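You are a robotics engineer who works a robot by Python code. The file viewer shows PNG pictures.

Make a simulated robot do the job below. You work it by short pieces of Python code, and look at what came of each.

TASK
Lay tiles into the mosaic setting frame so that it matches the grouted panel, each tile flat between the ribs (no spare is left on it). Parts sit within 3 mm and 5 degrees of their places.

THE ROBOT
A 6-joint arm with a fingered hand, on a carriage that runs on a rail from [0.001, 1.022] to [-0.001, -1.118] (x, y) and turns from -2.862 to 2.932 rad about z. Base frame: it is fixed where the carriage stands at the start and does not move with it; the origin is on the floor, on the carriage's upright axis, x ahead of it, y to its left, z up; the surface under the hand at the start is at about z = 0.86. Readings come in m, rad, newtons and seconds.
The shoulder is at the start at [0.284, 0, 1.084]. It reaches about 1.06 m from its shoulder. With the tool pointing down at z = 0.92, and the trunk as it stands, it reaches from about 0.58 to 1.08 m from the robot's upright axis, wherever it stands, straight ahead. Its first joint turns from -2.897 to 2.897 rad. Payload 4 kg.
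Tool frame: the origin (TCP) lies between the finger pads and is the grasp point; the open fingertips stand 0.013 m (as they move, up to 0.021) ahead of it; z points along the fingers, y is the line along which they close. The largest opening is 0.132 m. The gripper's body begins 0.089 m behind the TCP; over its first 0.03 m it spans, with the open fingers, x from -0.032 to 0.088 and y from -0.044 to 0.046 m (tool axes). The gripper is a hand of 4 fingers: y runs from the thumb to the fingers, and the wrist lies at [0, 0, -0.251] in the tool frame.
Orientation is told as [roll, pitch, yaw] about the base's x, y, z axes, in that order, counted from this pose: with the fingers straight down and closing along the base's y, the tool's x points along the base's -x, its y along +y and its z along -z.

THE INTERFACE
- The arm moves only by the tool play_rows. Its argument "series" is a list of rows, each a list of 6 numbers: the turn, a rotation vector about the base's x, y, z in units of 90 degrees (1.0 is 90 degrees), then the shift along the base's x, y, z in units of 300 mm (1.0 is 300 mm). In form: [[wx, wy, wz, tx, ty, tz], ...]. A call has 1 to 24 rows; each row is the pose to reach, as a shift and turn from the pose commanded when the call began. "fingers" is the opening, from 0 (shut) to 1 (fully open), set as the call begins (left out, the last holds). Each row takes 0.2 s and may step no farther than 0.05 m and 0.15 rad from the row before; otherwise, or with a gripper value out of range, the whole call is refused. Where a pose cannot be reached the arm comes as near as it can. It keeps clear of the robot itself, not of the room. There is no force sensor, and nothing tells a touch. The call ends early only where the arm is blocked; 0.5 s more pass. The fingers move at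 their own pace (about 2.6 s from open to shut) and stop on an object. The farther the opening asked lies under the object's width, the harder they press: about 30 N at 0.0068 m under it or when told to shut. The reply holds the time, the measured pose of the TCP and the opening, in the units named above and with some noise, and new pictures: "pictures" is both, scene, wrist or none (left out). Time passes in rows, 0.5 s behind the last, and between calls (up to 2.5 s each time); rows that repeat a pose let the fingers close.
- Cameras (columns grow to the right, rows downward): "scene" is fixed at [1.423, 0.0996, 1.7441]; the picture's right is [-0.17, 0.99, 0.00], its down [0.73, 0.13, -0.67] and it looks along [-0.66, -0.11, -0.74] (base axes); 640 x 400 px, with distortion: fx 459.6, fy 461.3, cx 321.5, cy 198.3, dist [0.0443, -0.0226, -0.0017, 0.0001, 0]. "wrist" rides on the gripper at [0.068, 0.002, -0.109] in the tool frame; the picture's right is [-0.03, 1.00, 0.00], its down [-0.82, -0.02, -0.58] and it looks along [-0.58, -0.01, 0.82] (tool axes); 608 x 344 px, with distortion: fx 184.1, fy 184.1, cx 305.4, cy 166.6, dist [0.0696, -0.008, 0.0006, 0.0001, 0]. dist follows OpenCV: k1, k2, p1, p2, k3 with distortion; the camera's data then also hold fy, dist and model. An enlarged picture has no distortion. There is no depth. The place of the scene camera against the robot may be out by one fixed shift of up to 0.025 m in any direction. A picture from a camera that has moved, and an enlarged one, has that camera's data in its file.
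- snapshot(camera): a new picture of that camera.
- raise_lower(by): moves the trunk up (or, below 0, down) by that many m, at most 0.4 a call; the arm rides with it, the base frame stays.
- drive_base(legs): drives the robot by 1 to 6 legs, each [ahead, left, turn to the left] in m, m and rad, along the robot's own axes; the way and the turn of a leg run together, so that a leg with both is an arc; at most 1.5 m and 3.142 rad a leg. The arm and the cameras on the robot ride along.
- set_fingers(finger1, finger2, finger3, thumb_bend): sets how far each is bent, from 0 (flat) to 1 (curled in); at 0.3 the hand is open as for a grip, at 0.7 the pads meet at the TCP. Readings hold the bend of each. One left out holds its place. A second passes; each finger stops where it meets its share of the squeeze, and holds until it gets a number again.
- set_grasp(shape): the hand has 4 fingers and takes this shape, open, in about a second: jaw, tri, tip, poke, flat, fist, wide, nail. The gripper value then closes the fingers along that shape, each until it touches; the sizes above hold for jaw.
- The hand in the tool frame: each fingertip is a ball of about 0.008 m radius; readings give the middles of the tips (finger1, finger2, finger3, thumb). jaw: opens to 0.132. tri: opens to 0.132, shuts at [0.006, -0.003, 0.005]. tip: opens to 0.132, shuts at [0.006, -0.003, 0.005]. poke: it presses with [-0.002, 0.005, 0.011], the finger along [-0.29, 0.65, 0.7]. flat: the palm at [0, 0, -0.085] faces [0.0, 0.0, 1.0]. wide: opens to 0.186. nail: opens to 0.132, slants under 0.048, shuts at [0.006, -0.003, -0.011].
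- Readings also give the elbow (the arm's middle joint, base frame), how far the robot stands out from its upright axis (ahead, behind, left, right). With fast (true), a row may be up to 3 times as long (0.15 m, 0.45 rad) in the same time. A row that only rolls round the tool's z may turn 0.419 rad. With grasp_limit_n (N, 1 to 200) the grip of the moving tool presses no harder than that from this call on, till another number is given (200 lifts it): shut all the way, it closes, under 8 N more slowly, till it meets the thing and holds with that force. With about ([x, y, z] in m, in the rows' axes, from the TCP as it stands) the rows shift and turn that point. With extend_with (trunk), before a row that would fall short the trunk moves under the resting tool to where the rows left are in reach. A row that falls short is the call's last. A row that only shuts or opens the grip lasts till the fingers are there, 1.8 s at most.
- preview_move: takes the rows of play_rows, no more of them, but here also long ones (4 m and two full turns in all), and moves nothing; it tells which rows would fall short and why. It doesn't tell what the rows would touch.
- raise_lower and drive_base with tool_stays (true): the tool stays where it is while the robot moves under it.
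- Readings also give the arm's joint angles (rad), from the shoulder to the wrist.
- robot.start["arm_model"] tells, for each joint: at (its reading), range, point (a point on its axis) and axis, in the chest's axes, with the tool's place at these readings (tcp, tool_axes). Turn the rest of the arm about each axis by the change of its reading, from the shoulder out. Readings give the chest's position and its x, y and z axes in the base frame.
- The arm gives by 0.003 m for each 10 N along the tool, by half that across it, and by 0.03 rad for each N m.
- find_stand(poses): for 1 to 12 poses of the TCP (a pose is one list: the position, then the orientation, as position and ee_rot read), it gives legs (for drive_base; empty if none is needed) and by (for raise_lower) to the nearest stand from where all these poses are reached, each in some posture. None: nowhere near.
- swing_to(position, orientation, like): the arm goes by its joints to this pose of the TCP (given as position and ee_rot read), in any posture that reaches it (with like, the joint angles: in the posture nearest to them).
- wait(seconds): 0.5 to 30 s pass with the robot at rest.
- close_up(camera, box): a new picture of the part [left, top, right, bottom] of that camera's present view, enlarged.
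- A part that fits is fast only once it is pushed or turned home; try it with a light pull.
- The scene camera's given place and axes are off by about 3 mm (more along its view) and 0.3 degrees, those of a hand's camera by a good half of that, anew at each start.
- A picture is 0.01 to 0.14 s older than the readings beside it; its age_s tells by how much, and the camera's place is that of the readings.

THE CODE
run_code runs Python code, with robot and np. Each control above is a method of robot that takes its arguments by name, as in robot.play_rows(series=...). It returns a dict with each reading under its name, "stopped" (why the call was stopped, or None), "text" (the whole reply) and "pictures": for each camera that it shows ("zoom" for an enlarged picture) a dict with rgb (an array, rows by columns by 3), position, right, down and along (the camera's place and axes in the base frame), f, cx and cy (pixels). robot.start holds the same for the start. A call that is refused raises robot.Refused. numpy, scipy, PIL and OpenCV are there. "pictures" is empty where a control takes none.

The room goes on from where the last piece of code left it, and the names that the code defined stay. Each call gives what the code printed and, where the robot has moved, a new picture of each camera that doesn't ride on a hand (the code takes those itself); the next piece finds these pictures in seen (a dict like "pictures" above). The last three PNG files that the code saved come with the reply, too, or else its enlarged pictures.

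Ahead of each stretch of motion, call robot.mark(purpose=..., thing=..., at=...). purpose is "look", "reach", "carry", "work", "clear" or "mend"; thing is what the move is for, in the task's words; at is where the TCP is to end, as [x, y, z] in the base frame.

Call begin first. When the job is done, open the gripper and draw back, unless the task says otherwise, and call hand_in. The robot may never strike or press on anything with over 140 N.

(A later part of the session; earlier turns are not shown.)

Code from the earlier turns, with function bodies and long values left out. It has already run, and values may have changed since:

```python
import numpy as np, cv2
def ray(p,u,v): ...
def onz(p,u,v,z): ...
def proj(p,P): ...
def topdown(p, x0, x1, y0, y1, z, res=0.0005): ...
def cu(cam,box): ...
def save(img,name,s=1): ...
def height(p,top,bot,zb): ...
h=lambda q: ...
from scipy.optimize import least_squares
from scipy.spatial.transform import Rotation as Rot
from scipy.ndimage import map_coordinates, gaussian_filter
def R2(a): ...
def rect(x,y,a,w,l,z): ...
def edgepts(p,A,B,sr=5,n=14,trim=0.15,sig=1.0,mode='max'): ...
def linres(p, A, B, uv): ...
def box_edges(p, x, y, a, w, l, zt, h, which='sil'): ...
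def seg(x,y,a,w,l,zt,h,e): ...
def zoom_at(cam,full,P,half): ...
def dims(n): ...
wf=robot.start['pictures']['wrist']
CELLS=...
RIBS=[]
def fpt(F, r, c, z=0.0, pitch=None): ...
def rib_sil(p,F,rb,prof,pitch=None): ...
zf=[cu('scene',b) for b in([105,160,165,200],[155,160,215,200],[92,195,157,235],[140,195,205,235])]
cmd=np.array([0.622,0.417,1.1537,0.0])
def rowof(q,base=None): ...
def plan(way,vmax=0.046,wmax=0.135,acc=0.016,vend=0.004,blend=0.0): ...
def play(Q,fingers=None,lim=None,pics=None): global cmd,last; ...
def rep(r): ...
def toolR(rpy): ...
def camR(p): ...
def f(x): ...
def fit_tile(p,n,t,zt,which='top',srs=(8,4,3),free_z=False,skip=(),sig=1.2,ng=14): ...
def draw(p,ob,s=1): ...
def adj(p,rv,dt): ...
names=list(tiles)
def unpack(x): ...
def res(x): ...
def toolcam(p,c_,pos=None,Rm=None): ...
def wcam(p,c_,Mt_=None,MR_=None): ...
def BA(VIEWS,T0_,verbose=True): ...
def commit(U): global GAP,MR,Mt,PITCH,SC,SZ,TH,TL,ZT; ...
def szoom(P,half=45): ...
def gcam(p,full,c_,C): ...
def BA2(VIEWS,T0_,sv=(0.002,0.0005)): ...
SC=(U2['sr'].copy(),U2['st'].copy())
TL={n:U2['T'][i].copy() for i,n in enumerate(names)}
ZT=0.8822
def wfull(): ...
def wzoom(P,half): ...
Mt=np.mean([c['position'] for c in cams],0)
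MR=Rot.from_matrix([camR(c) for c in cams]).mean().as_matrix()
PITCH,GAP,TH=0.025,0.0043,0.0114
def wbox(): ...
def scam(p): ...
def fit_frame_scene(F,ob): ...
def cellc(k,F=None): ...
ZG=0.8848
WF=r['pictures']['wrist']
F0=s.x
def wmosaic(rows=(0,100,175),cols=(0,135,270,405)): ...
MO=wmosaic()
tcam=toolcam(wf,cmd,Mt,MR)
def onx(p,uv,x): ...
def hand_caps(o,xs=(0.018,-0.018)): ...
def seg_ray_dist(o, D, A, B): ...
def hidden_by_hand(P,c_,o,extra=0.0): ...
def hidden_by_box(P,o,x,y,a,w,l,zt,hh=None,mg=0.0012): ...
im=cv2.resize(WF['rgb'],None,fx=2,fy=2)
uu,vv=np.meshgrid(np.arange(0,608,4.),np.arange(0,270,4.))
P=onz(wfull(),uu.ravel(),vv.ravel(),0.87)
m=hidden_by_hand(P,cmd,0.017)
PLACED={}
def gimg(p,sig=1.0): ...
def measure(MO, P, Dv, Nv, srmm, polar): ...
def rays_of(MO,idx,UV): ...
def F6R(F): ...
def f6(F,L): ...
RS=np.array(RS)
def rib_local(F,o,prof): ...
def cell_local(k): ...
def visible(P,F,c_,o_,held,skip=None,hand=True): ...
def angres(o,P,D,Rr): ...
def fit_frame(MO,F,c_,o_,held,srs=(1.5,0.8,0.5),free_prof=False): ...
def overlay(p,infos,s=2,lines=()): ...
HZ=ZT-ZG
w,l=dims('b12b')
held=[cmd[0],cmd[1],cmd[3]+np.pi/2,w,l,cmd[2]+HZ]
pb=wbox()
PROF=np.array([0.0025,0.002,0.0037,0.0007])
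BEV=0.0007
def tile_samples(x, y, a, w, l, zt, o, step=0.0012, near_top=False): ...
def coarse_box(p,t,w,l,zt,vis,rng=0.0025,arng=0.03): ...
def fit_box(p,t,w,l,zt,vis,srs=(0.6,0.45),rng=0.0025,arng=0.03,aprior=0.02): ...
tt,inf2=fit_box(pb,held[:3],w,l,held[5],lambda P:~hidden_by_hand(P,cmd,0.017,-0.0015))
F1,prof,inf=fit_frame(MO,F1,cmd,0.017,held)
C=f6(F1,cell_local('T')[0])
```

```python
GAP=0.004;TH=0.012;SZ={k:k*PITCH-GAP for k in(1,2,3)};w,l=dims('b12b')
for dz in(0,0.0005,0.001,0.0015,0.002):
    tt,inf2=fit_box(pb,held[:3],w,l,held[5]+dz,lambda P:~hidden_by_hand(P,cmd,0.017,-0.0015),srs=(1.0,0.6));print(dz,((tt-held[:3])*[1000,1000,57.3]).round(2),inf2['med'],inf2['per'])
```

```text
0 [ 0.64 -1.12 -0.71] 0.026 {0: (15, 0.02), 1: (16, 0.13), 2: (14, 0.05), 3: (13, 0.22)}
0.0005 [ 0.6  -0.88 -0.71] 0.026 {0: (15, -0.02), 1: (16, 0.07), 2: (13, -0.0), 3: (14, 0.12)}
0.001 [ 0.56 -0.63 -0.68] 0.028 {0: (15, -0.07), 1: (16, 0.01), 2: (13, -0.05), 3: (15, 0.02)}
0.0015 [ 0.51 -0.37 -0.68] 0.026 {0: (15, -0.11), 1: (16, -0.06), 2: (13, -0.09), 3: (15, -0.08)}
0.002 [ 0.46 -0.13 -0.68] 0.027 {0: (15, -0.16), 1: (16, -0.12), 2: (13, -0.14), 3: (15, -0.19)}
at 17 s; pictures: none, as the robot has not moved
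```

```python
ZT=0.8828;HZ=ZT-ZG
def wmosaic(rows=(0,100,175),cols=(0,135,270,405)):
    return [wcam(cu('wrist',[c,r_,c+203,r_+115]),cmd) for r_ in rows for c in cols]
ST={}
def assess(k,save_=True,rng=0.0025,srs=(1.5,0.8,0.5)):
    # the held tile against its cell, both from the same view
    global F1
    w,l,o_=ST['w'],ST['l'],ST['o'];Rh=R2(cmd[3]);t0=np.r_[cmd[:2]+Rh@ST['off'][:2],cmd[3]+ST['off'][2]];zt=cmd[2]+ST['hz']
    pb=wzoom(np.r_[t0[:2],zt-0.004],max(70,max(w,l)*1000*1.55));MO=wmosaic()
    tt,i2=fit_box(pb,t0,w,l,zt,lambda P:~hidden_by_hand(P,cmd,o_,-0.0015),srs=(0.8,0.5),rng=rng)
    F,_,i1=fit_frame(MO,F1,cmd,o_,[*tt,w,l,zt],srs=srs)
    C=f6(F,cell_local(k)[0]);da=(F[3]-tt[2]+np.pi/4)%(np.pi/2)-np.pi/4
    ST['off']=np.r_[Rh.T@(tt[:2]-cmd[:2]),tt[2]-cmd[3]];ST['F']=F
    d=C[:2]-tt[:2];gapz=zt-TH-C[2]
    print(k,'off',(ST['off']*[1000,1000,57.3]).round(2),i2['per'],'| F',((F-F1)*1000).round(1),i1['n'],round(i1['med'],2),'| need mm',(d*1000).round(2),'deg',round(np.degrees(da),2),'over floor',round(gapz*1000,1))
    if save_:
        a=overlay(wcam(robot.snapshot(camera='wrist')['pictures']['wrist'],cmd),[i1],1);b=overlay(pb,[i1,i2],1)
        ST['img']=np.hstack([a[:344],b[:344]])
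    # the hand pose that puts the tile over the cell
    yaw=cmd[3]+da;xy=C[:2]-R2(yaw)@ST['off'][:2]
    return np.array([xy[0],xy[1],cmd[2]-gapz,yaw]),d,da
ST.update(w=w,l=l,o=0.017,off=np.array([0,0,np.pi/2]),hz=HZ)
g,d,da=assess('T');print(g)
g[2]+=0.0017
r=play(plan([[g[0],g[1],g[2]+0.012,g[3]],g],acc=0.005,vend=0.002));rep(r)
g2,d,da=assess('T');save(ST['img'],'a.png');ps=szoom(np.r_[cmd[:2],0.88],25);save(ps['rgb'],'b.png',2)
```

```text
T off [ 0.92  0.43 89.3 ] {0: (15, -0.02), 1: (16, 0.08), 2: (13, 0.01), 3: (13, 0.13)} | F [-0. -0. -0.  0. -0. -0.] 338 0.19 | need mm [2.09 2.23] deg 0.61 over floor 21.8
[ 0.81856421 -0.41452637  0.88421993 -1.37341023]
t 18.2 err mm [-0.5 -0.1 -0.4] rot [-0.004   0.003   0.0014] open 0.0186 tips [[18.1, 17.0, 3.8], [-17.7, 16.0, 5.5], [-18.2, -15.2, 4.4], [18.6, -15.5, 5.1]]
T off [ 0.66  0.42 90.78] {0: (15, 0.01), 1: (3, 0.13), 2: (10, 0.03), 3: (12, 0.17)} | F [-0.5 -0.6 -0.5  1.7  0.9 -0.1] 332 0.22 | need mm [-0.52 -0.69] deg -1.39 over floor 2.2
at 18 s; pictures: scene, a.png, b.png
```

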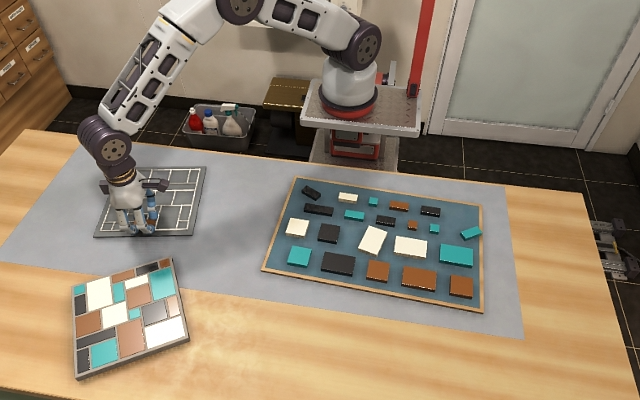

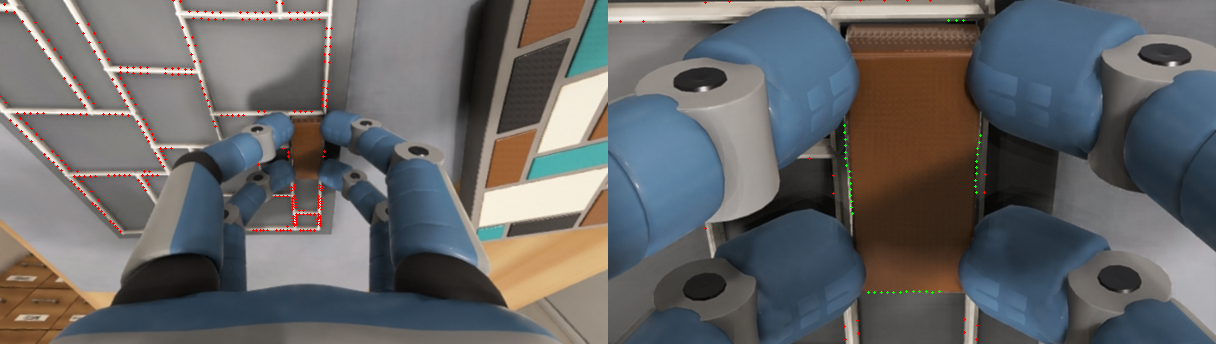

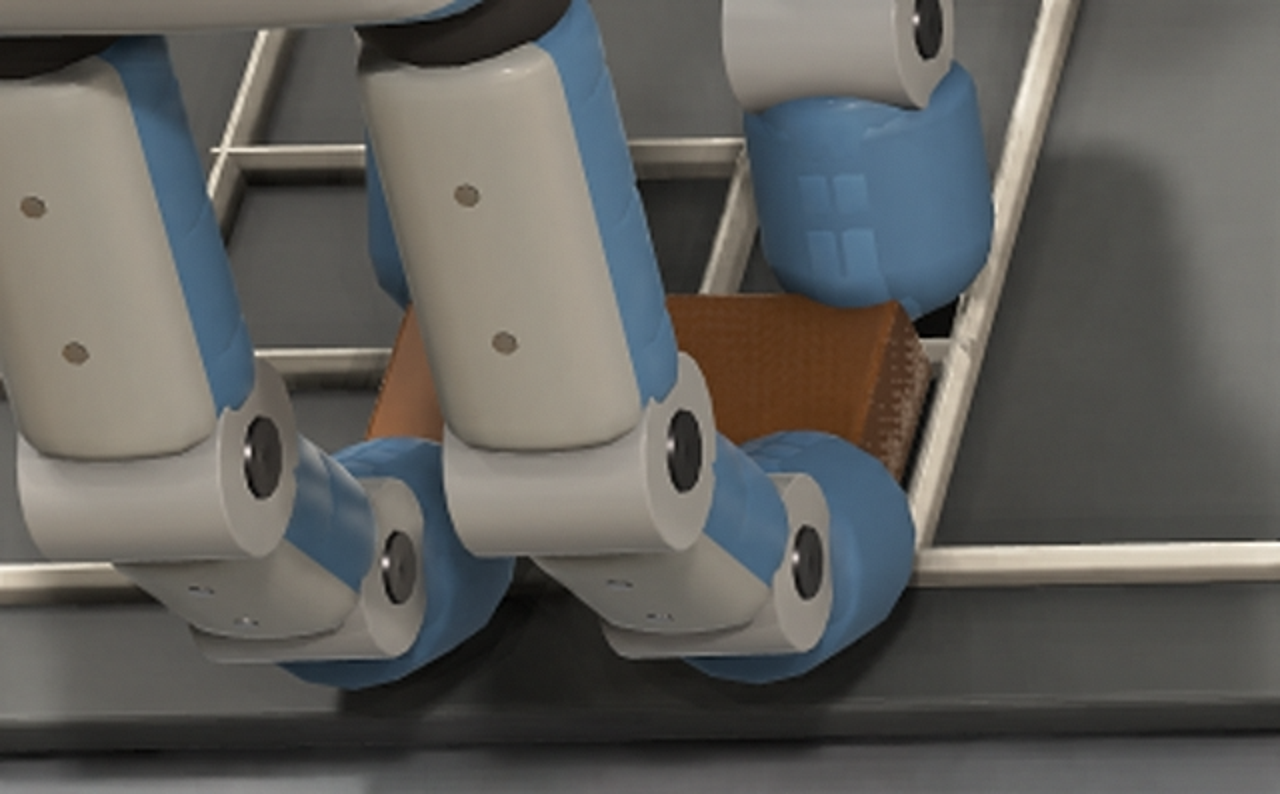

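```python
COL=dict(k='black',w='white',t='teal',b='brown')
def tname(n): return '%s %sx%s tile'%(COL[n[0]],n[1],n[2])
def tpose(n):
    t=TL[n].copy();t[:2]+=np.array([0.0021,0.0009])*(0.33-t[1])/0.76;return t
ZC=0.935
def grasp_pose(n,across,near,dz=0.0,dx=0.0):
    t=tpose(n);a=t[2]+(np.pi/2 if across=='w' else 0);a=a+np.pi*np.round((near-a)/np.pi)
    xy=t[:2]+R2(a)@np.array([dx,0]);return np.array([xy[0],xy[1],ZG+dz,a])
def go_pick(n,across='w',near=-np.pi/2,dz=0.0,dx=0.0,hold=0,margin=0.010):
    g=grasp_pose(n,across,near,dz,dx);w,l=dims(n);wid=w if across=='w' else l
    robot.mark(purpose='reach',thing=tname(n),at=[float(v) for v in g[:3]])
    up=cmd.copy();up[2]=max(ZC,cmd[2]);ov=g.copy();ov[2]=ZC
    way=([up] if up[2]-cmd[2]>0.002 else [])+[ov,g]
    Q=plan(way,blend=0.022,acc=0.013,vend=0.003)
    r=play([cmd]*hold+list(Q),fingers=(wid+margin)/0.132)
    t=tpose(n);ST.clear();ST.update(n=n,w=w,l=l,wid=wid,o=wid+margin,hz=ZT-g[2],off=np.r_[R2(g[3]).T@(t[:2]-g[:2]),t[2]-g[3]])
    return look_pick()
def look_pick():
    w,l=ST['w'],ST['l'];Rh=R2(cmd[3]);t0=np.r_[cmd[:2]+Rh@ST['off'][:2],cmd[3]+ST['off'][2]];zt=cmd[2]+ST['hz']
    pb=wzoom(np.r_[t0[:2],zt-0.004],max(80,max(w,l)*1000*1.7))
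    tt,i2=fit_box(pb,t0,w,l,zt,lambda P:~hidden_by_hand(P,cmd,ST['o'],-0.0015),srs=(0.8,0.5),rng=0.003)
    ST['off']=np.r_[Rh.T@(tt[:2]-cmd[:2]),tt[2]-cmd[3]];ST['img']=overlay(pb,[i2],1)
    print('pick',ST['n'],'open',last['opening'],'off',(ST['off']*[1000,1000,57.3]).round(2),i2['per'],'tips z',[round(t[2]*1000,1) for t in last['fingertips']])
def release(extra=0.008,up=0.03):
    robot.mark(purpose='clear',thing=tname(ST['n']),at=[float(cmd[0]),float(cmd[1]),float(cmd[2]+up)])
    return play([cmd]+list(plan([cmd+[0,0,up,0]],acc=0.008,vend=0.012)),fingers=(ST['wid']+extra)/0.132)
def scene_frame():
    MOs=[scam(cu('scene',b)) for b in([105,160,165,200],[155,160,215,200],[92,195,157,235],[140,195,205,235])]
    return MOs
FSW=np.array([0.7311,-0.4323,0.8702,np.radians(10.69),0,0])
def check_scene(ks,img=True):
    global FSW
    MOs=scene_frame();o=MOs[0]['position'];F=FSW.copy()
    for sr in(1.5,1.0):
        L,D,N=rib_local(F,o,PROF);Rm=F6R(F);P=f6(F,L);m=visible(P,F,o,0,None,hand=False)&(L[:,2]>0.001)
        idx,UV,Gs=measure(MOs,P[m],D[m]@Rm.T,N[m]@Rm.T,sr,True);ok=(idx>=0)&(Gs>8);sel=np.where(m)[0][ok];Rr=rays_of(MOs,idx[ok],UV[ok])
        def f(x):
            Fx=np.r_[x[:2],F[2],x[2],0,0];return np.r_[angres(o,f6(Fx,L[sel]),D[sel]@F6R(Fx).T,Rr)/0.0002,(x[:2]-FSW[:2])/0.002,(x[2]-FSW[3])/0.01]
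        s=least_squares(f,F[[0,1,3]],loss='soft_l1',x_scale=1e-3);F[[0,1,3]]=s.x
    print('scene frame shift',((F-FSW)[[0,1,3]]*1000).round(2),len(sel));FSW=F
    for k in ks:
        L,w,l=cell_local(k);C=f6(F,L);p=szoom(C+[0,0,0.008],30)
        tt,i2=fit_box(p,np.r_[C[:2],F[3]],w,l,C[2]+TH,lambda P:visible(P,F,o,0,None,skip=k,hand=False)&(P[:,2]>C[2]+0.006),srs=(1.0,0.8),rng=0.002)
        print(k,'seat',(R2(F[3]).T@(tt[:2]-C[:2])*1000).round(2),np.degrees(tt[2]-F[3]).round(2),i2['per'])
    if img:
        im=overlay(p,[],1,lines=[]) ;return np.hstack([im,cu('scene',[85,155,215,240])['rgb']])
ST.update(n='b12b',wid=0.021)
robot.mark(purpose='clear',thing='brown 1x2 tile',at=[float(cmd[0]),float(cmd[1]),0.91])
play([cmd],fingers=0.031/0.132);PLACED['T']='b12b'
go_pick('k12b');save(ST['img'],'a.png',1.5)
save(check_scene('T'),'b.png')
```

```text
pick k12b open 0.0324 off [ 3.000e-02 -7.000e-02  8.957e+01] {0: (37, -0.32), 1: (16, -0.14), 2: (29, -0.35), 3: (16, -0.28)} tips z [5.9, 5.1, 4.5, 5.4]
scene frame shift [-0.22  1.59  0.79] 214
T seat [1.8  0.77] -0.38 {0: (1, 0.02), 1: (0, -0.0), 2: (0, 0.0), 3: (16, 0.0)}
at 24 s; pictures: scene, a.png, b.png
```

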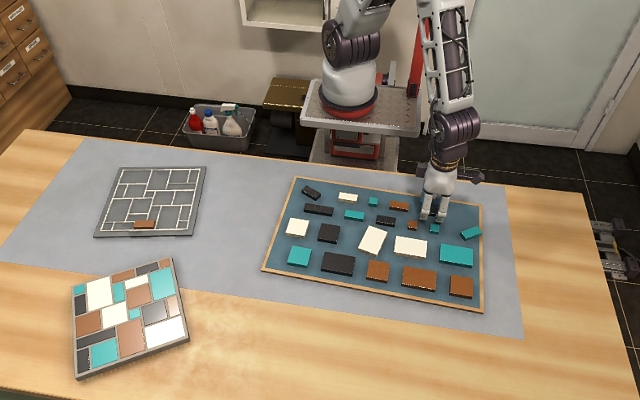

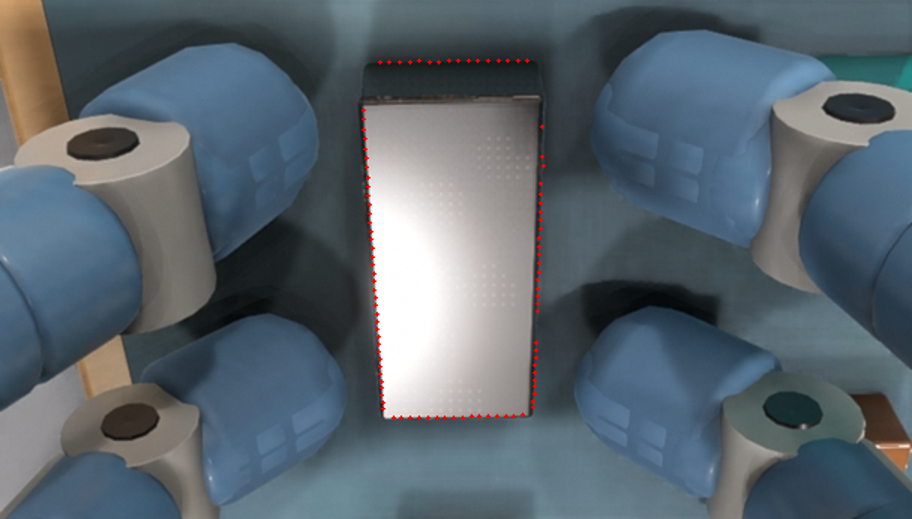

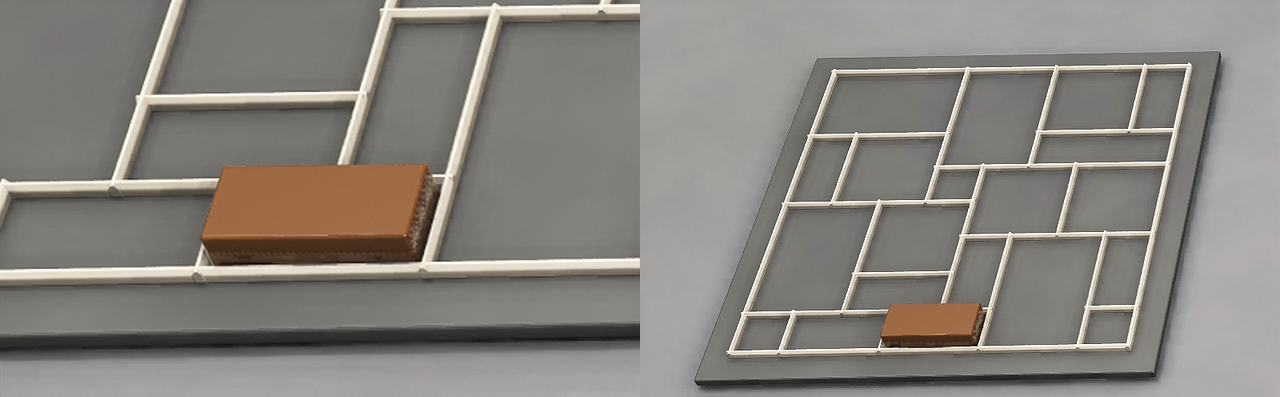

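```python
def fit_scene_frame(MOs,F,srs=(2,1.5,1.0)):
    o=MOs[0]['position'];F=F.copy()
    for sr in srs:
        L,D,N=rib_local(F,o,PROF);Rm=F6R(F);P=f6(F,L);m=visible(P,F,o,0,None,hand=False)&(L[:,2]>0.001)
        idx,UV,Gs=measure(MOs,P[m],D[m]@Rm.T,N[m]@Rm.T,sr,True);ok=(idx>=0)&(Gs>8);sel=np.where(m)[0][ok];Rr=rays_of(MOs,idx[ok],UV[ok])
        def f(x):
            Fx=np.r_[x[:2],F[2],x[2],0,0];return np.r_[angres(o,f6(Fx,L[sel]),D[sel]@F6R(Fx).T,Rr)/0.0002,(x[:2]-F[:2])/0.002,(x[2]-F[3])/0.01]
        s=least_squares(f,F[[0,1,3]],loss='soft_l1',x_scale=1e-3);F[[0,1,3]]=s.x
    return F,len(sel),np.median(np.abs(s.fun))
FS0=fit_scene_frame([scam(p) for p in zf],FSW);print(FS0);FS0=FS0[0]
FSW,n_,e_=fit_scene_frame(scene_frame(),FSW);print(FSW,n_,e_)
def seat_img(k,half=26,s=2):
    L,w,l=cell_local(k);C=f6(FSW,L);p=szoom(C+[0,0,0.008],half)
    T=rect(C[0],C[1],FSW[3],w-0.0005,l-0.0005,C[2]+TH-0.0002)
    return overlay(p,[],s,lines=[T])
save(seat_img('T'),'a.png')
```

```text
(array([ 0.73087833, -0.43071329,  0.8702    ,  0.18736715,  0.        ,
        0.        ]), 209, np.float64(0.2675265979380781))
[ 0.73091031 -0.43070631  0.8702      0.18738638  0.          0.        ] 213 0.2784643790168517
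at 24 s; pictures: a.png
```

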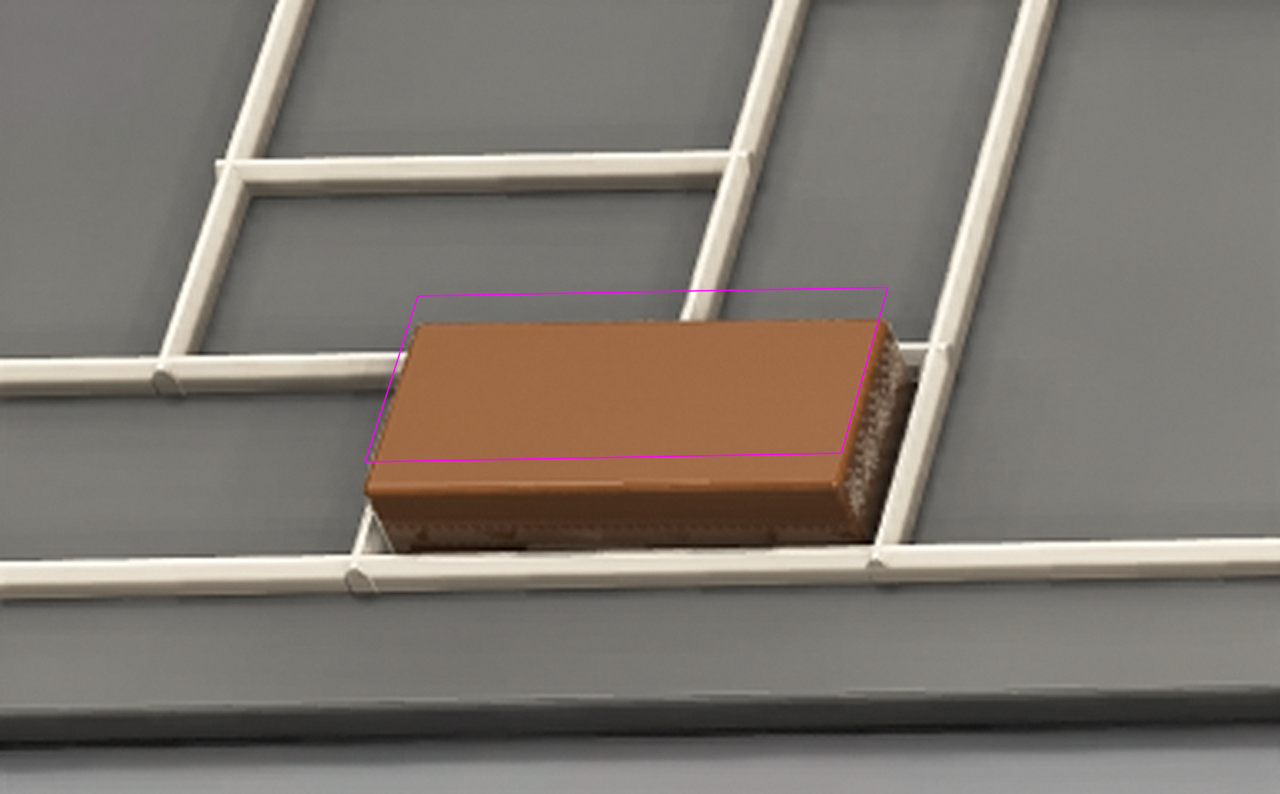

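```python
L,w,l=cell_local('T');C=f6(FSW,L);p=szoom(C+[0,0,0.008],26)
lines=[f6(FSW,np.array([[(a-4)*PITCH,(b-4)*PITCH,0.0037],[(c-4)*PITCH,(d-4)*PITCH,0.0037]])) for a,b,c,d in RIBS]
T=rect(C[0],C[1],FSW[3],w,l,C[2]+TH);Tb=rect(C[0],C[1],FSW[3],w,l,C[2])
save(overlay(p,[],2,lines=lines+[T,Tb]),'a.png');print(w,l,C,TH,SC)
```

```text
0.021 0.046 [ 0.81687858 -0.41440579  0.8702    ] 0.012 (array([-0.00227727, -0.00592666, -0.00271095]), array([-0.00302661,  0.01481081, -0.0099316 ]))
at 24 s; pictures: a.png
```

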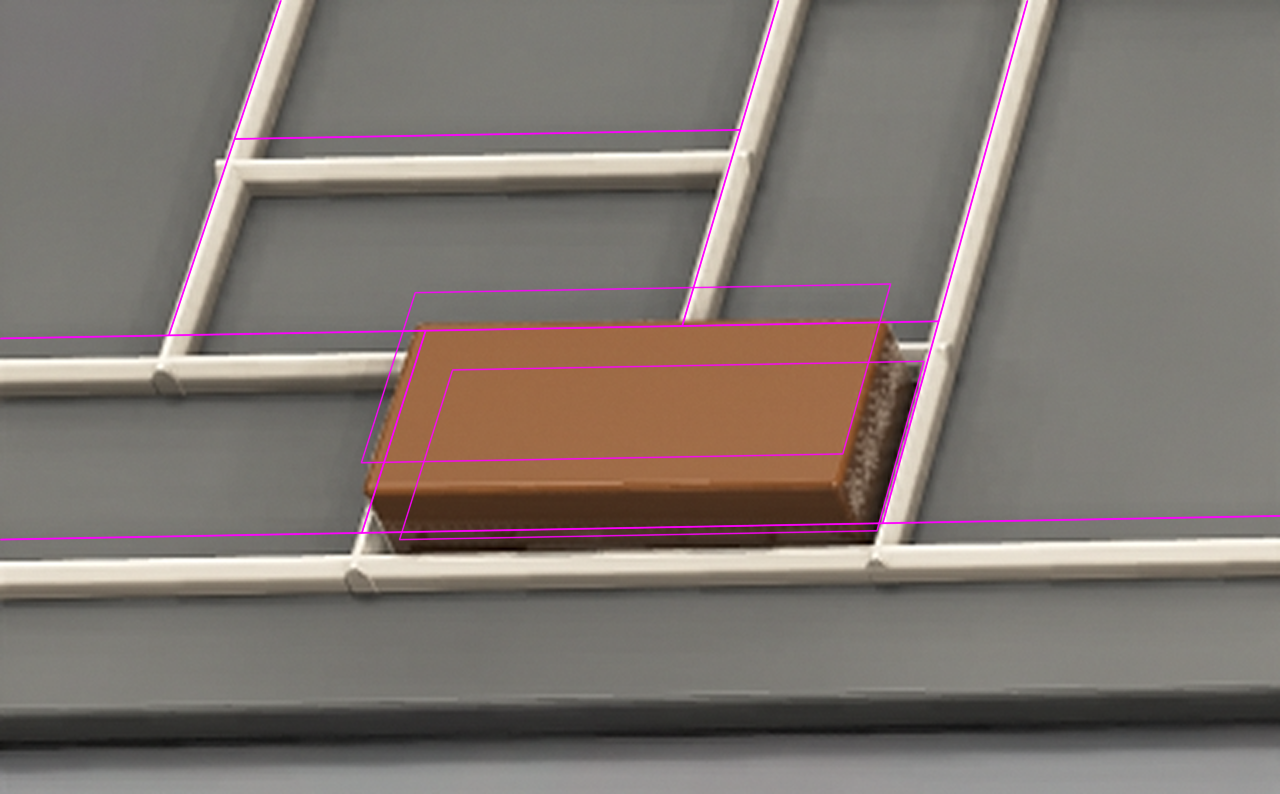

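```python
F_=FSW+[0.0033,0.0006,0,0,0,0]
FS0,n_,e_=fit_scene_frame([scam(p) for p in zf],F_);print(FS0,n_,e_)
FSW,n_,e_=fit_scene_frame(scene_frame(),FS0);print(FSW,n_,e_)
save(seat_img('T'),'a.png')
dS=F1[:2]-FSW[:2]-[0.0003,0.0003];print(dS)
def tpose(n):
    t=TL[n].copy();t[:2]+=dS*(0.33-t[1])/0.76;return t
def close(under=0.004,lim=8):
    r=play([cmd],fingers=(ST['wid']-under)/0.132,lim=lim);ST['o']=ST['wid']-under
    ST['off'][1]=0.0003;ST['off'][2]=np.round(ST['off'][2]/(np.pi/2))*np.pi/2-0.008
    print('closed',r['opening'],np.round(np.array(r['fingertips'])*1000,1).tolist());return r
def carry(k,yaw,hover=0.019):
    C=f6(F1,cell_local(k)[0]);yaw=F1[3]+yaw-(ST['off'][2]-np.round(ST['off'][2]/(np.pi/2))*np.pi/2)
    xy=C[:2]-R2(yaw)@ST['off'][:2];zp=C[2]+TH-ST['hz'];g=np.array([xy[0],xy[1],zp+hover,yaw])
    robot.mark(purpose='carry',thing=tname(ST['n']),at=[float(xy[0]),float(xy[1]),float(zp+0.002)])
    up=cmd.copy();up[2]=ZC;ov=g.copy();ov[2]=ZC
    r=play(plan([up,ov,g],blend=0.022,acc=0.013,vend=0.003));print('hover open',r['opening'],'err',((np.array(r['position'])-cmd[:3])*1000).round(1))
    return assess(k)
close()
g,d,da=carry('S',-np.pi/2);save(ST['img'],'b.png')
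```

```text
[ 0.73378114 -0.43015959  0.8702      0.18698286  0.          0.        ] 414 0.2808909625701128
[ 0.73378787 -0.43015672  0.8702      0.18699218  0.          0.        ] 414 0.28059737750246727
[-0.0009287  -0.00159235]
closed 0.021 [[17.8, 15.8, 3.9], [-18.0, 16.4, 4.1], [-17.0, -16.6, 5.1], [18.0, -16.3, 3.4]]
hover open 0.021 err [ 0.2  0.1 -0.7]
S off [7.00e-02 3.20e-01 9.11e+01] {0: (11, -0.11), 1: (16, -0.03), 2: (13, -0.18), 3: (14, -0.02)} | F [-0.4  0.1  0.5  3.5  3.7  2.4] 269 0.23 | need mm [-0.35  0.43] deg -1.35 over floor 18.8
at 30 s; pictures: scene, a.png, b.png
```

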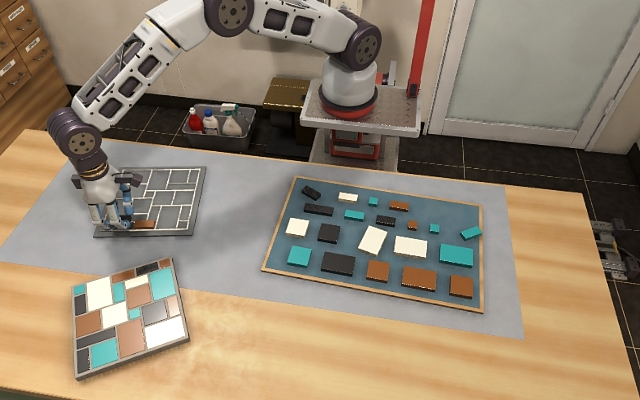

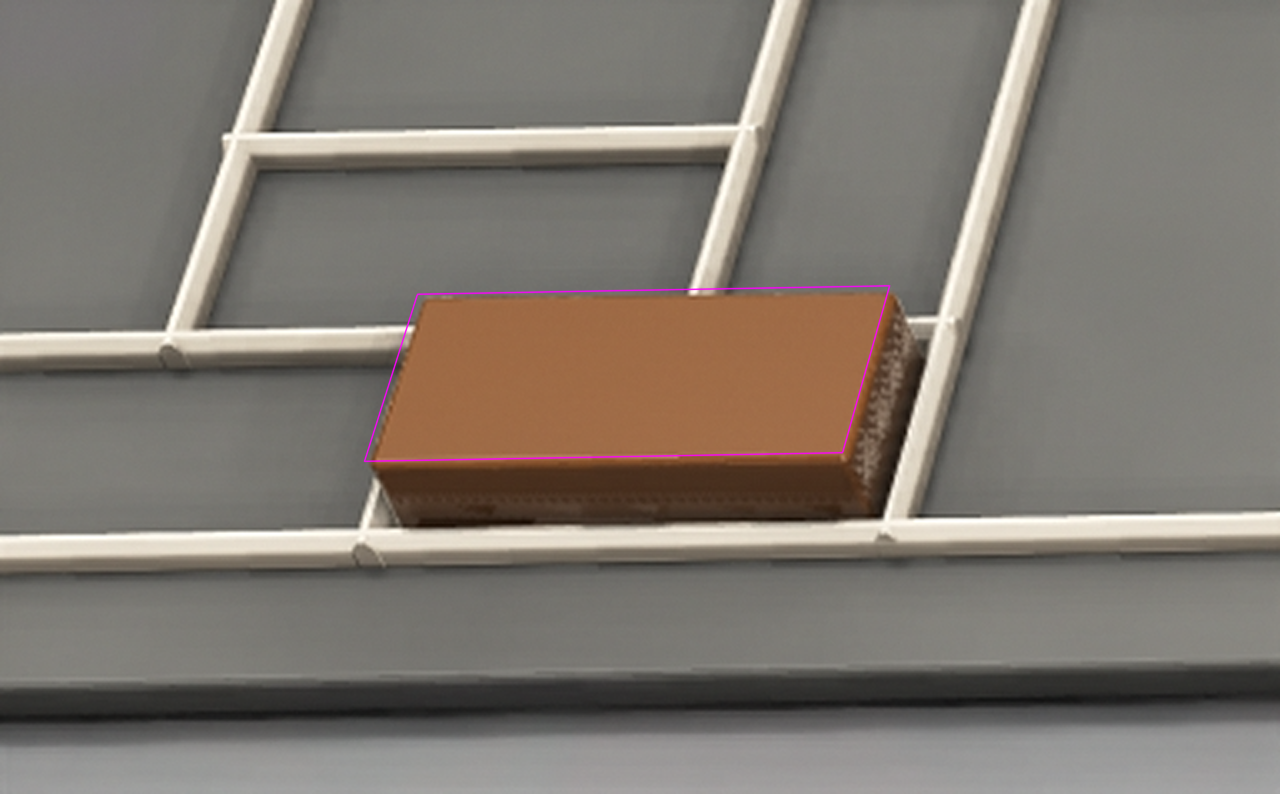

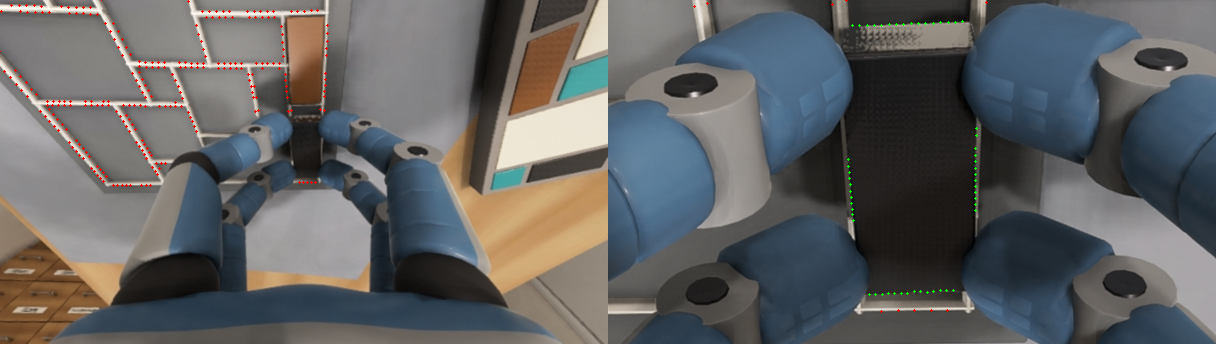

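```python
def pose_pts(L,x):
    # x: x,y,yaw,zt,tilt about the tile's own x and y; L in tile axes, origin at the middle of the top
    Rm=Rot.from_rotvec([0,0,x[2]]).as_matrix()@Rot.from_rotvec([x[4],x[5],0]).as_matrix()
    return L@Rm.T+[x[0],x[1],x[3]],Rm
def fit_box6(p,x0,w,l,vis,srs=(0.8,0.5,0.5),pri=(0.001,0.001,0.02,0.0008,0.02,0.04),xp=None):
    o=p['position'];x=np.array(x0,float);xp=x.copy() if xp is None else np.array(xp);pri=np.array(pri)
    for sr in srs:
        _,Rm=pose_pts(np.zeros((1,3)),x);ol=(o-[x[0],x[1],x[3]])@Rm
        L,Dl,Nl,E=tile_samples(0,0,0,w,l,0,ol);P=pose_pts(L,x)[0];m=vis(P)
        idx,UV,Gs=measure([p],P[m],Dl[m]@Rm.T,Nl[m]@Rm.T,sr,False);ok=(idx>=0)&(Gs>3);sel=np.where(m)[0][ok];Rr=rays_of([p],idx[ok],UV[ok])
        Es=E[sel,0];sg=np.sign((np.cross(L[sel]-ol,Dl[sel])*Nl[sel]).sum(1));dist=np.linalg.norm(ol)
        def f(y):
            Pp,Rm=pose_pts(L[sel],y[:6]);return np.r_[(angres(o,Pp,Dl[sel]@Rm.T,Rr)*sg*dist-y[6:][Es])/0.0001,(y[:6]-xp)/pri,y[6:]/0.0002]
        s=least_squares(f,np.r_[x,np.zeros(4)],loss='soft_l1',x_scale=np.r_[pri,[1e-3]*4]);x=s.x[:6]
    per={i:(int((Es==i).sum()),round(float(s.x[6+i]*1000),2)) for i in range(4)}
    return x,dict(n=len(sel),med=round(float(np.median(np.abs(s.fun[:len(sel)]))*0.1),3),rays=Rr,per=per)
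w,l=ST['w'],ST['l'];Rh=R2(cmd[3]);t0=np.r_[cmd[:2]+Rh@ST['off'][:2],cmd[3]+ST['off'][2],cmd[2]+ST['hz'],0,0]
pb=wbox()
x,i2=fit_box6(pb,t0,w,l,lambda P:~hidden_by_hand(P,cmd,0.017,-0.0025));print((x-t0)*[1000,1000,57.3,1000,57.3,57.3],i2['per'],i2['med'])
save(overlay(pb,[i2],2),'a.png');ps=szoom(np.r_[cmd[:2],0.9],25);save(ps['rgb'],'b.png',2)
```

```text
[-0.05299895 -0.08910833  0.4358797   0.53980443  2.37737171  0.89924078] {0: (18, -0.14), 1: (16, 0.09), 2: (18, -0.12), 3: (15, 0.14)} 0.054
at 30 s; pictures: a.png, b.png
```

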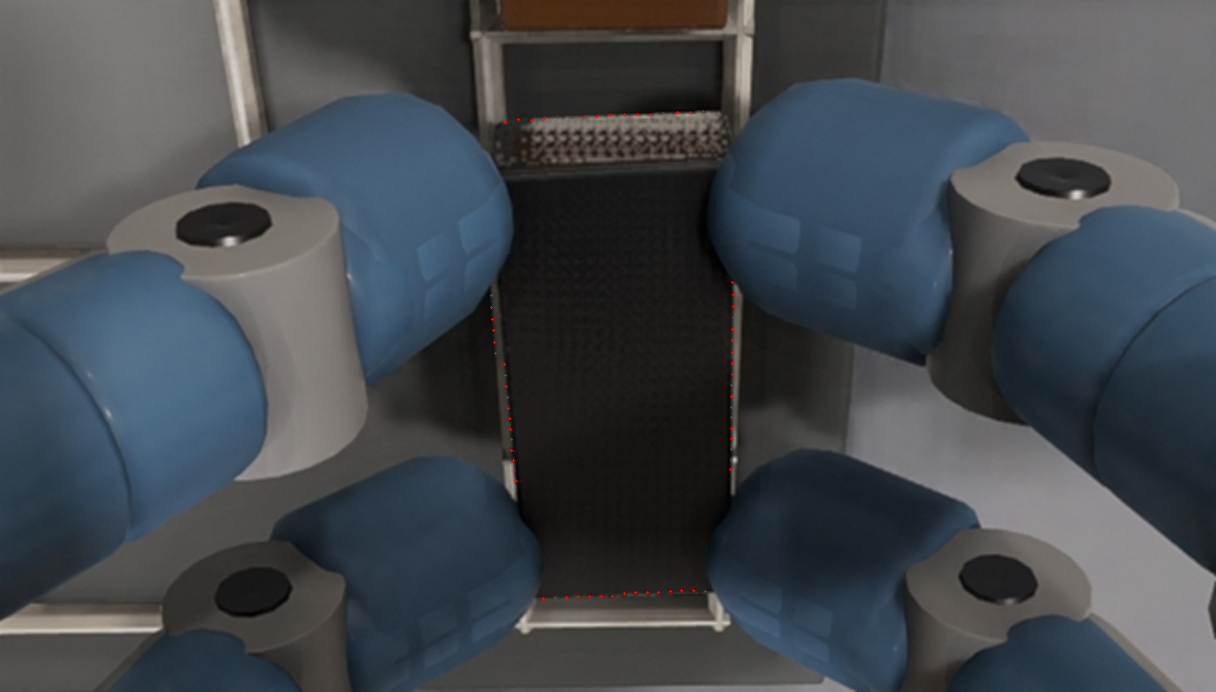

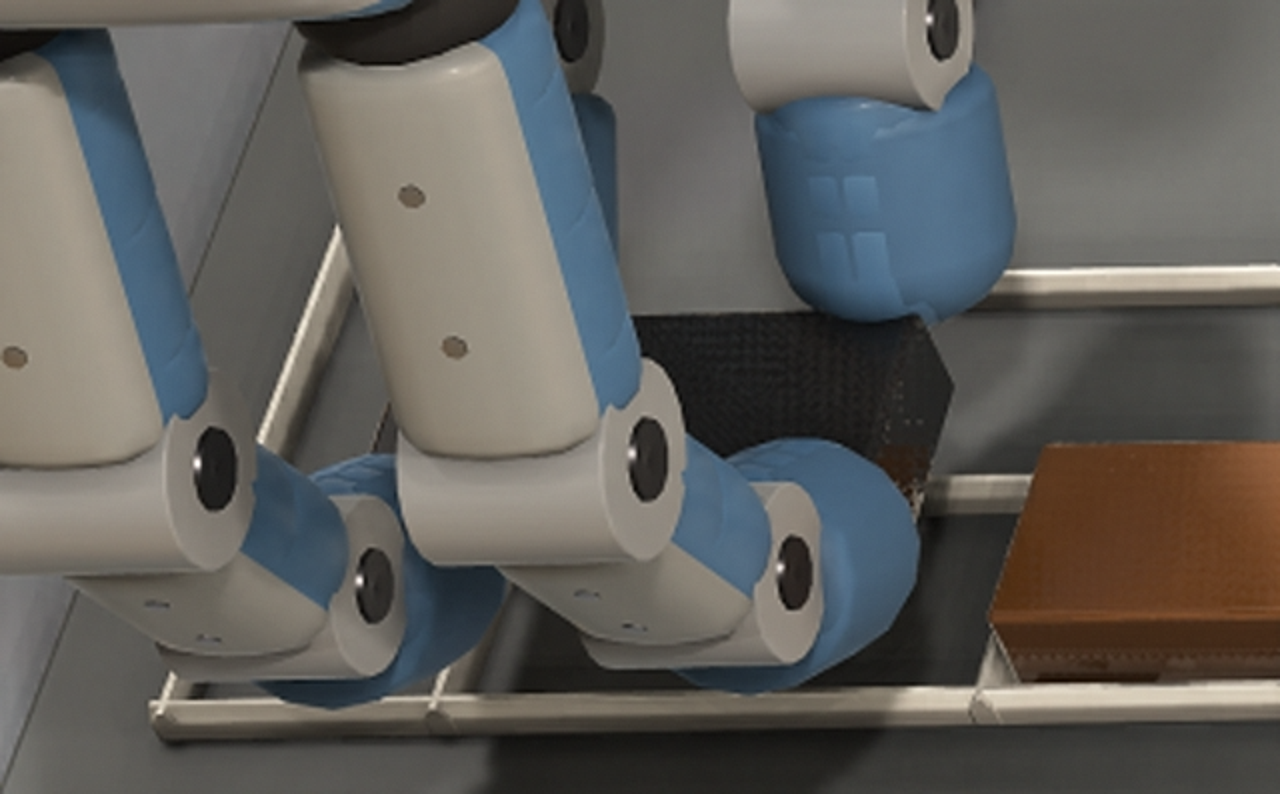

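```python
def assess(k,refit=True,rng=0.0025,srs=(1.5,0.8,0.5)):
    w,l,o_=ST['w'],ST['l'],ST['o'];Rh=R2(cmd[3]);t0=np.r_[cmd[:2]+Rh@ST['off'][:2],cmd[3]+ST['off'][2]];zt=cmd[2]+ST['hz']
    pb=wzoom(np.r_[t0[:2],zt-0.004],max(72,max(w,l)*1000*1.65));MO=wmosaic();infos=[]
    if refit:
        vis=lambda P:~hidden_by_hand(P,cmd,o_,-0.002)
        tc_=coarse_box(pb,t0,w,l,zt,vis,rng,0.04 if not ST.get('tip') else 0.08)
        acw=abs(np.sin(ST['off'][2]))>0.7
        tl=(0.03,0.03) if ST.get('tip') else ((0.008,0.03) if acw else (0.03,0.008))
        x,i2=fit_box6(pb,np.r_[tc_,zt,0,0],w,l,vis,pri=(0.001,0.001,0.03,0.0006,*tl));infos=[i2]
        B=pose_pts(np.array([[0,0,-TH]]),x)[0][0];tt=np.r_[B[:2],x[2]];ST['hz']=B[2]+TH-cmd[2];zt=B[2]+TH
        ST['off']=np.r_[Rh.T@(tt[:2]-cmd[:2]),tt[2]-cmd[3]]
        print('  in hand',(ST['off']*[1000,1000,57.3]).round(2).tolist(),'hz',round(ST['hz']*1000,1),'tilt',np.degrees(x[4:]).round(1),i2['per'],i2['med'])
    else: tt=t0
    F,_,i1=fit_frame(MO,F1,cmd,o_,[*tt,w,l,zt],srs=srs)
    C=f6(F,cell_local(k)[0]);da=(F[3]-tt[2]+np.pi/4)%(np.pi/2)-np.pi/4;ST['F']=F
    d=C[:2]-tt[:2];gapz=zt-TH-C[2]
    print(' ',k,'F',((F-F1)*1000).round(1).tolist(),i1['n'],round(i1['med'],2),'| need mm',(d*1000).round(2),'deg',round(np.degrees(da),2),'over floor',round(gapz*1000,1))
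    a=overlay(wcam(robot.snapshot(camera='wrist')['pictures']['wrist'],cmd),[i1],1);b=overlay(pb,[i1]+infos,1);ST['img']=np.hstack([a[:344],b[:344]])
    yaw=cmd[3]+da;xy=C[:2]-R2(yaw)@ST['off'][:2]
    return np.array([xy[0],xy[1],cmd[2]-gapz,yaw]),d,da
def lower(k,g,over=0.002):
    g=g.copy();g[2]+=over;mid=g.copy();mid[2]=cmd[2]-0.004
    r=play(plan([mid,g],acc=0.005,vend=0.002))
    print('  low open',r['opening'],'tips z',[round(t[2]*1000,1) for t in r['fingertips']],'err',((np.array(r['position'])-cmd[:3])*1000).round(1))
    return assess(k,refit=False)
ST['hz']=ZT-ZG
g,d,da=assess('S');g2,d,da=lower('S',g);save(ST['img'],'a.png')
```

```text
in hand [0.18, 0.02, 90.83] hz -2.2 tilt [-0.   1.6] {0: (12, -0.11), 1: (16, -0.03), 2: (15, -0.13), 3: (14, -0.02)} 0.019
  S F [-0.4, 0.1, 0.5, 3.4, 3.7, 2.4] 267 0.22 | need mm [-0.07  0.6 ] deg -1.09 over floor 18.6
  low open 0.021 tips z [3.9, 4.1, 4.1, 3.4] err [-1.4  0.  -0.4]
  S F [-0.4, 0.0, 0.6, 1.4, 5.0, 3.1] 271 0.29 | need mm [-0.08 -0.24] deg -0.12 over floor 2.0
at 31 s; pictures: scene, a.png
```

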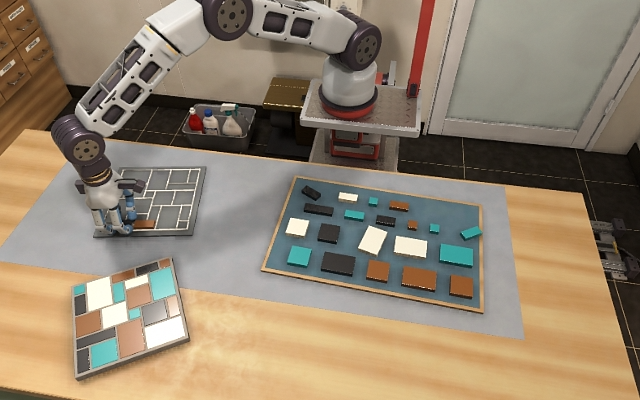

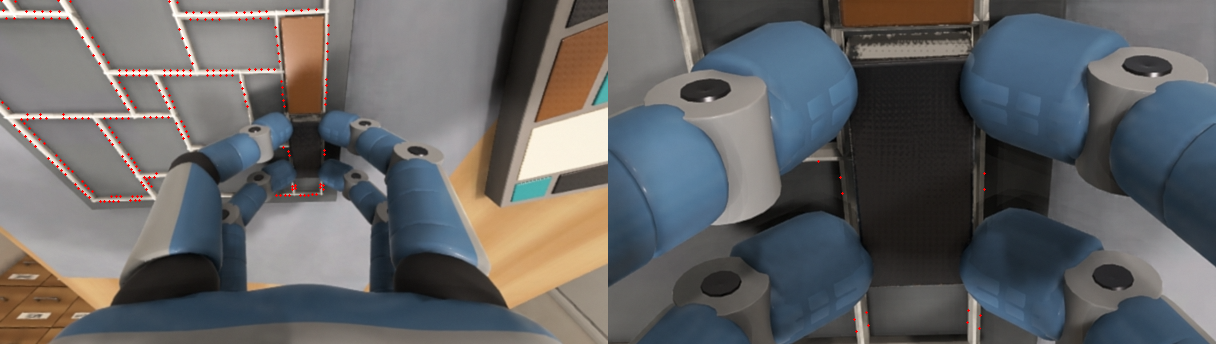

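```python
def rect_dist(q,x,y,a,w,l):
    d=np.abs((q-[x,y])@R2(a))-[w/2,l/2];return np.linalg.norm(np.maximum(d,0))+min(d.max(),0)
def tips_xy(g,o,xs=(0.018,-0.018)):
    return [g[:2]+R2(g[3])@np.array([-x,s_*(o/2+0.008)]) for x in xs for s_ in(-1,1)]
def tray_clear(n,g,o,xs=(0.018,-0.018)):
    gone=set(PLACED.values())|{n}
    return min((round(rect_dist(q,*tpose(m),*dims(m))*1000,1),m) for q in tips_xy(g,o,xs) for m in names if m not in gone)
def frame_clear(k,g,o,xs=(0.018,-0.018)):
    out=[(99,'-')]
    for m in PLACED:
        L,w,l=cell_local(m);C=f6(F1,L);out+=[(round(rect_dist(q,C[0],C[1],F1[3],w,l)*1000,1),m) for q in tips_xy(g,o,xs)]
    return min(out)
def letgo(k,extra=0.010):
    robot.mark(purpose='clear',thing=tname(ST['n']),at=[float(cmd[0]),float(cmd[1]),ZC])
    play([cmd],fingers=(ST['wid']+extra)/0.132);PLACED[k]=ST['n']
def seats(ks,half=30):
    global FSW
    FSW,n_,e_=fit_scene_frame(scene_frame(),FSW,srs=(1.5,1.0));print('frame moved',((FSW-FS0)[[0,1,3]]*1000).round(2),n_)
    return np.hstack([seat_img(k,half,1) for k in ks])
F1=np.array([0.7328,-0.4315,0.8701,0.187,0,0])
print(tray_clear('t12a',grasp_pose('t12a','w',-np.pi/2),0.031))
letgo('S');go_pick('t12a');im0=ST['img'];save(seats('ST'),'a.png')
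assert abs(ST['off'][0])<0.002 and abs(ST['off'][1])<0.002
close();g,d,da=carry('N',0);save(ST['img'],'b.png');print(frame_clear('N',g,0.017),frame_clear('N',g,0.031))
```

```text
(np.float64(19.2), 'w12')
pick t12a open 0.0309 off [ 2.500e-01 -5.000e-02  8.966e+01] {0: (37, -0.3), 1: (16, -0.04), 2: (33, -0.28), 3: (16, -0.06)} tips z [5.9, 4.7, 4.9, 6.2]
frame moved [0.02 0.   0.02] 398
closed 0.0175 [[17.6, 17.1, 4.5], [-17.7, 17.2, 5.2], [-17.7, -15.7, 5.4], [18.1, -16.0, 4.3]]
hover open 0.0183 err [-0.1  0.8  0.3]
  in hand [0.12, 0.63, 90.01] hz -1.7 tilt [0.3 0.2] {0: (16, -0.04), 1: (16, 0.07), 2: (11, -0.05), 3: (15, 0.09)} 0.056
  N F [-0.6, -0.5, 0.2, 2.2, 8.9, -18.3] 228 0.43 | need mm [-0.5  -0.68] deg -0.34 over floor 18.1
(np.float64(9.8), 'T') (np.float64(9.8), 'T')
at 42 s; pictures: scene, a.png, b.png
```

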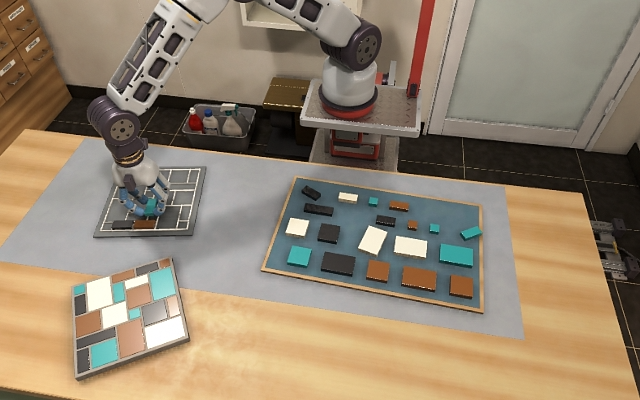

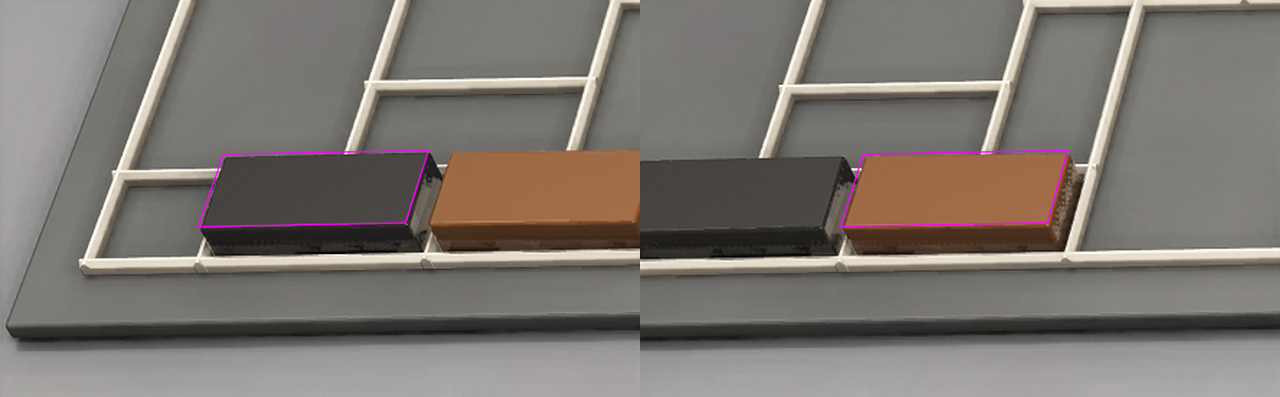

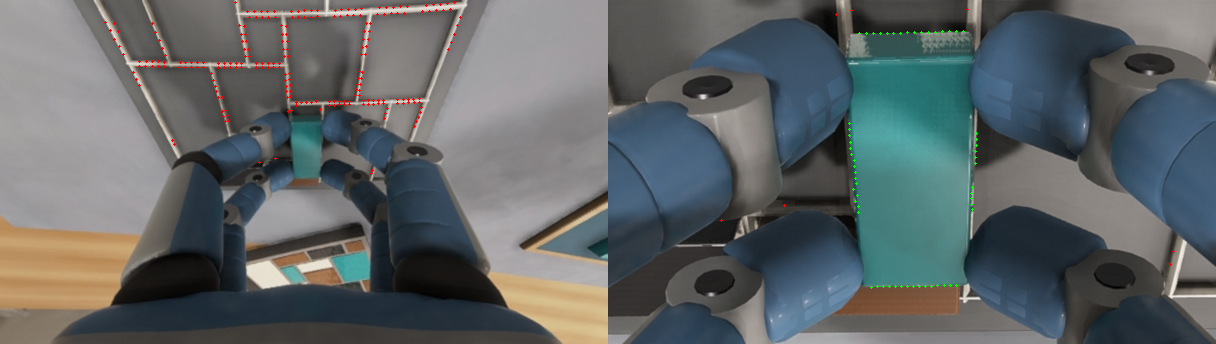

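```python
print(last['ee_rot'],cmd,last['joint angles'] if 'joint angles' in last else [k for k in last])
g,d,da=assess('N',srs=(2.5,1.5,0.8,0.5));save(ST['img'],'b.png')
MO=wmosaic();F,_,i1=fit_frame(MO,ST['F'],cmd,0.017,None);print(F,i1['n'],i1['med'])
p=wcam(cu('wrist',[130,0,480,198]),cmd)
lines=[f6(F,np.array([[(a-4)*PITCH,(b-4)*PITCH,0.0037],[(c-4)*PITCH,(d-4)*PITCH,0.0037]])) for a,b,c,d in RIBS if a>=1]
save(overlay(p,[],2,lines),'a.png')
```

```text
[-0.003, 0.001, 0.194] [ 0.77942124 -0.41026429  0.9031      0.195     ] [0.689, 0.775, 0.0, 1.475, -0.003, 0.89, -2.452]
  in hand [0.01, 0.16, 88.95] hz -1.4 tilt [0.2 1.6] {0: (12, 0.04), 1: (16, 0.03), 2: (14, -0.01), 3: (16, 0.04)} 0.059
  N F [-0.6, -0.5, 0.1, 2.2, 7.8, -20.7] 233 0.47 | need mm [-0.49 -0.21] deg 0.72 over floor 18.3
[ 0.73217981 -0.43197416  0.87028088  0.18930731  0.01000644 -0.0105324 ] 241 0.46328274307547157
at 42 s; pictures: b.png, a.png
```

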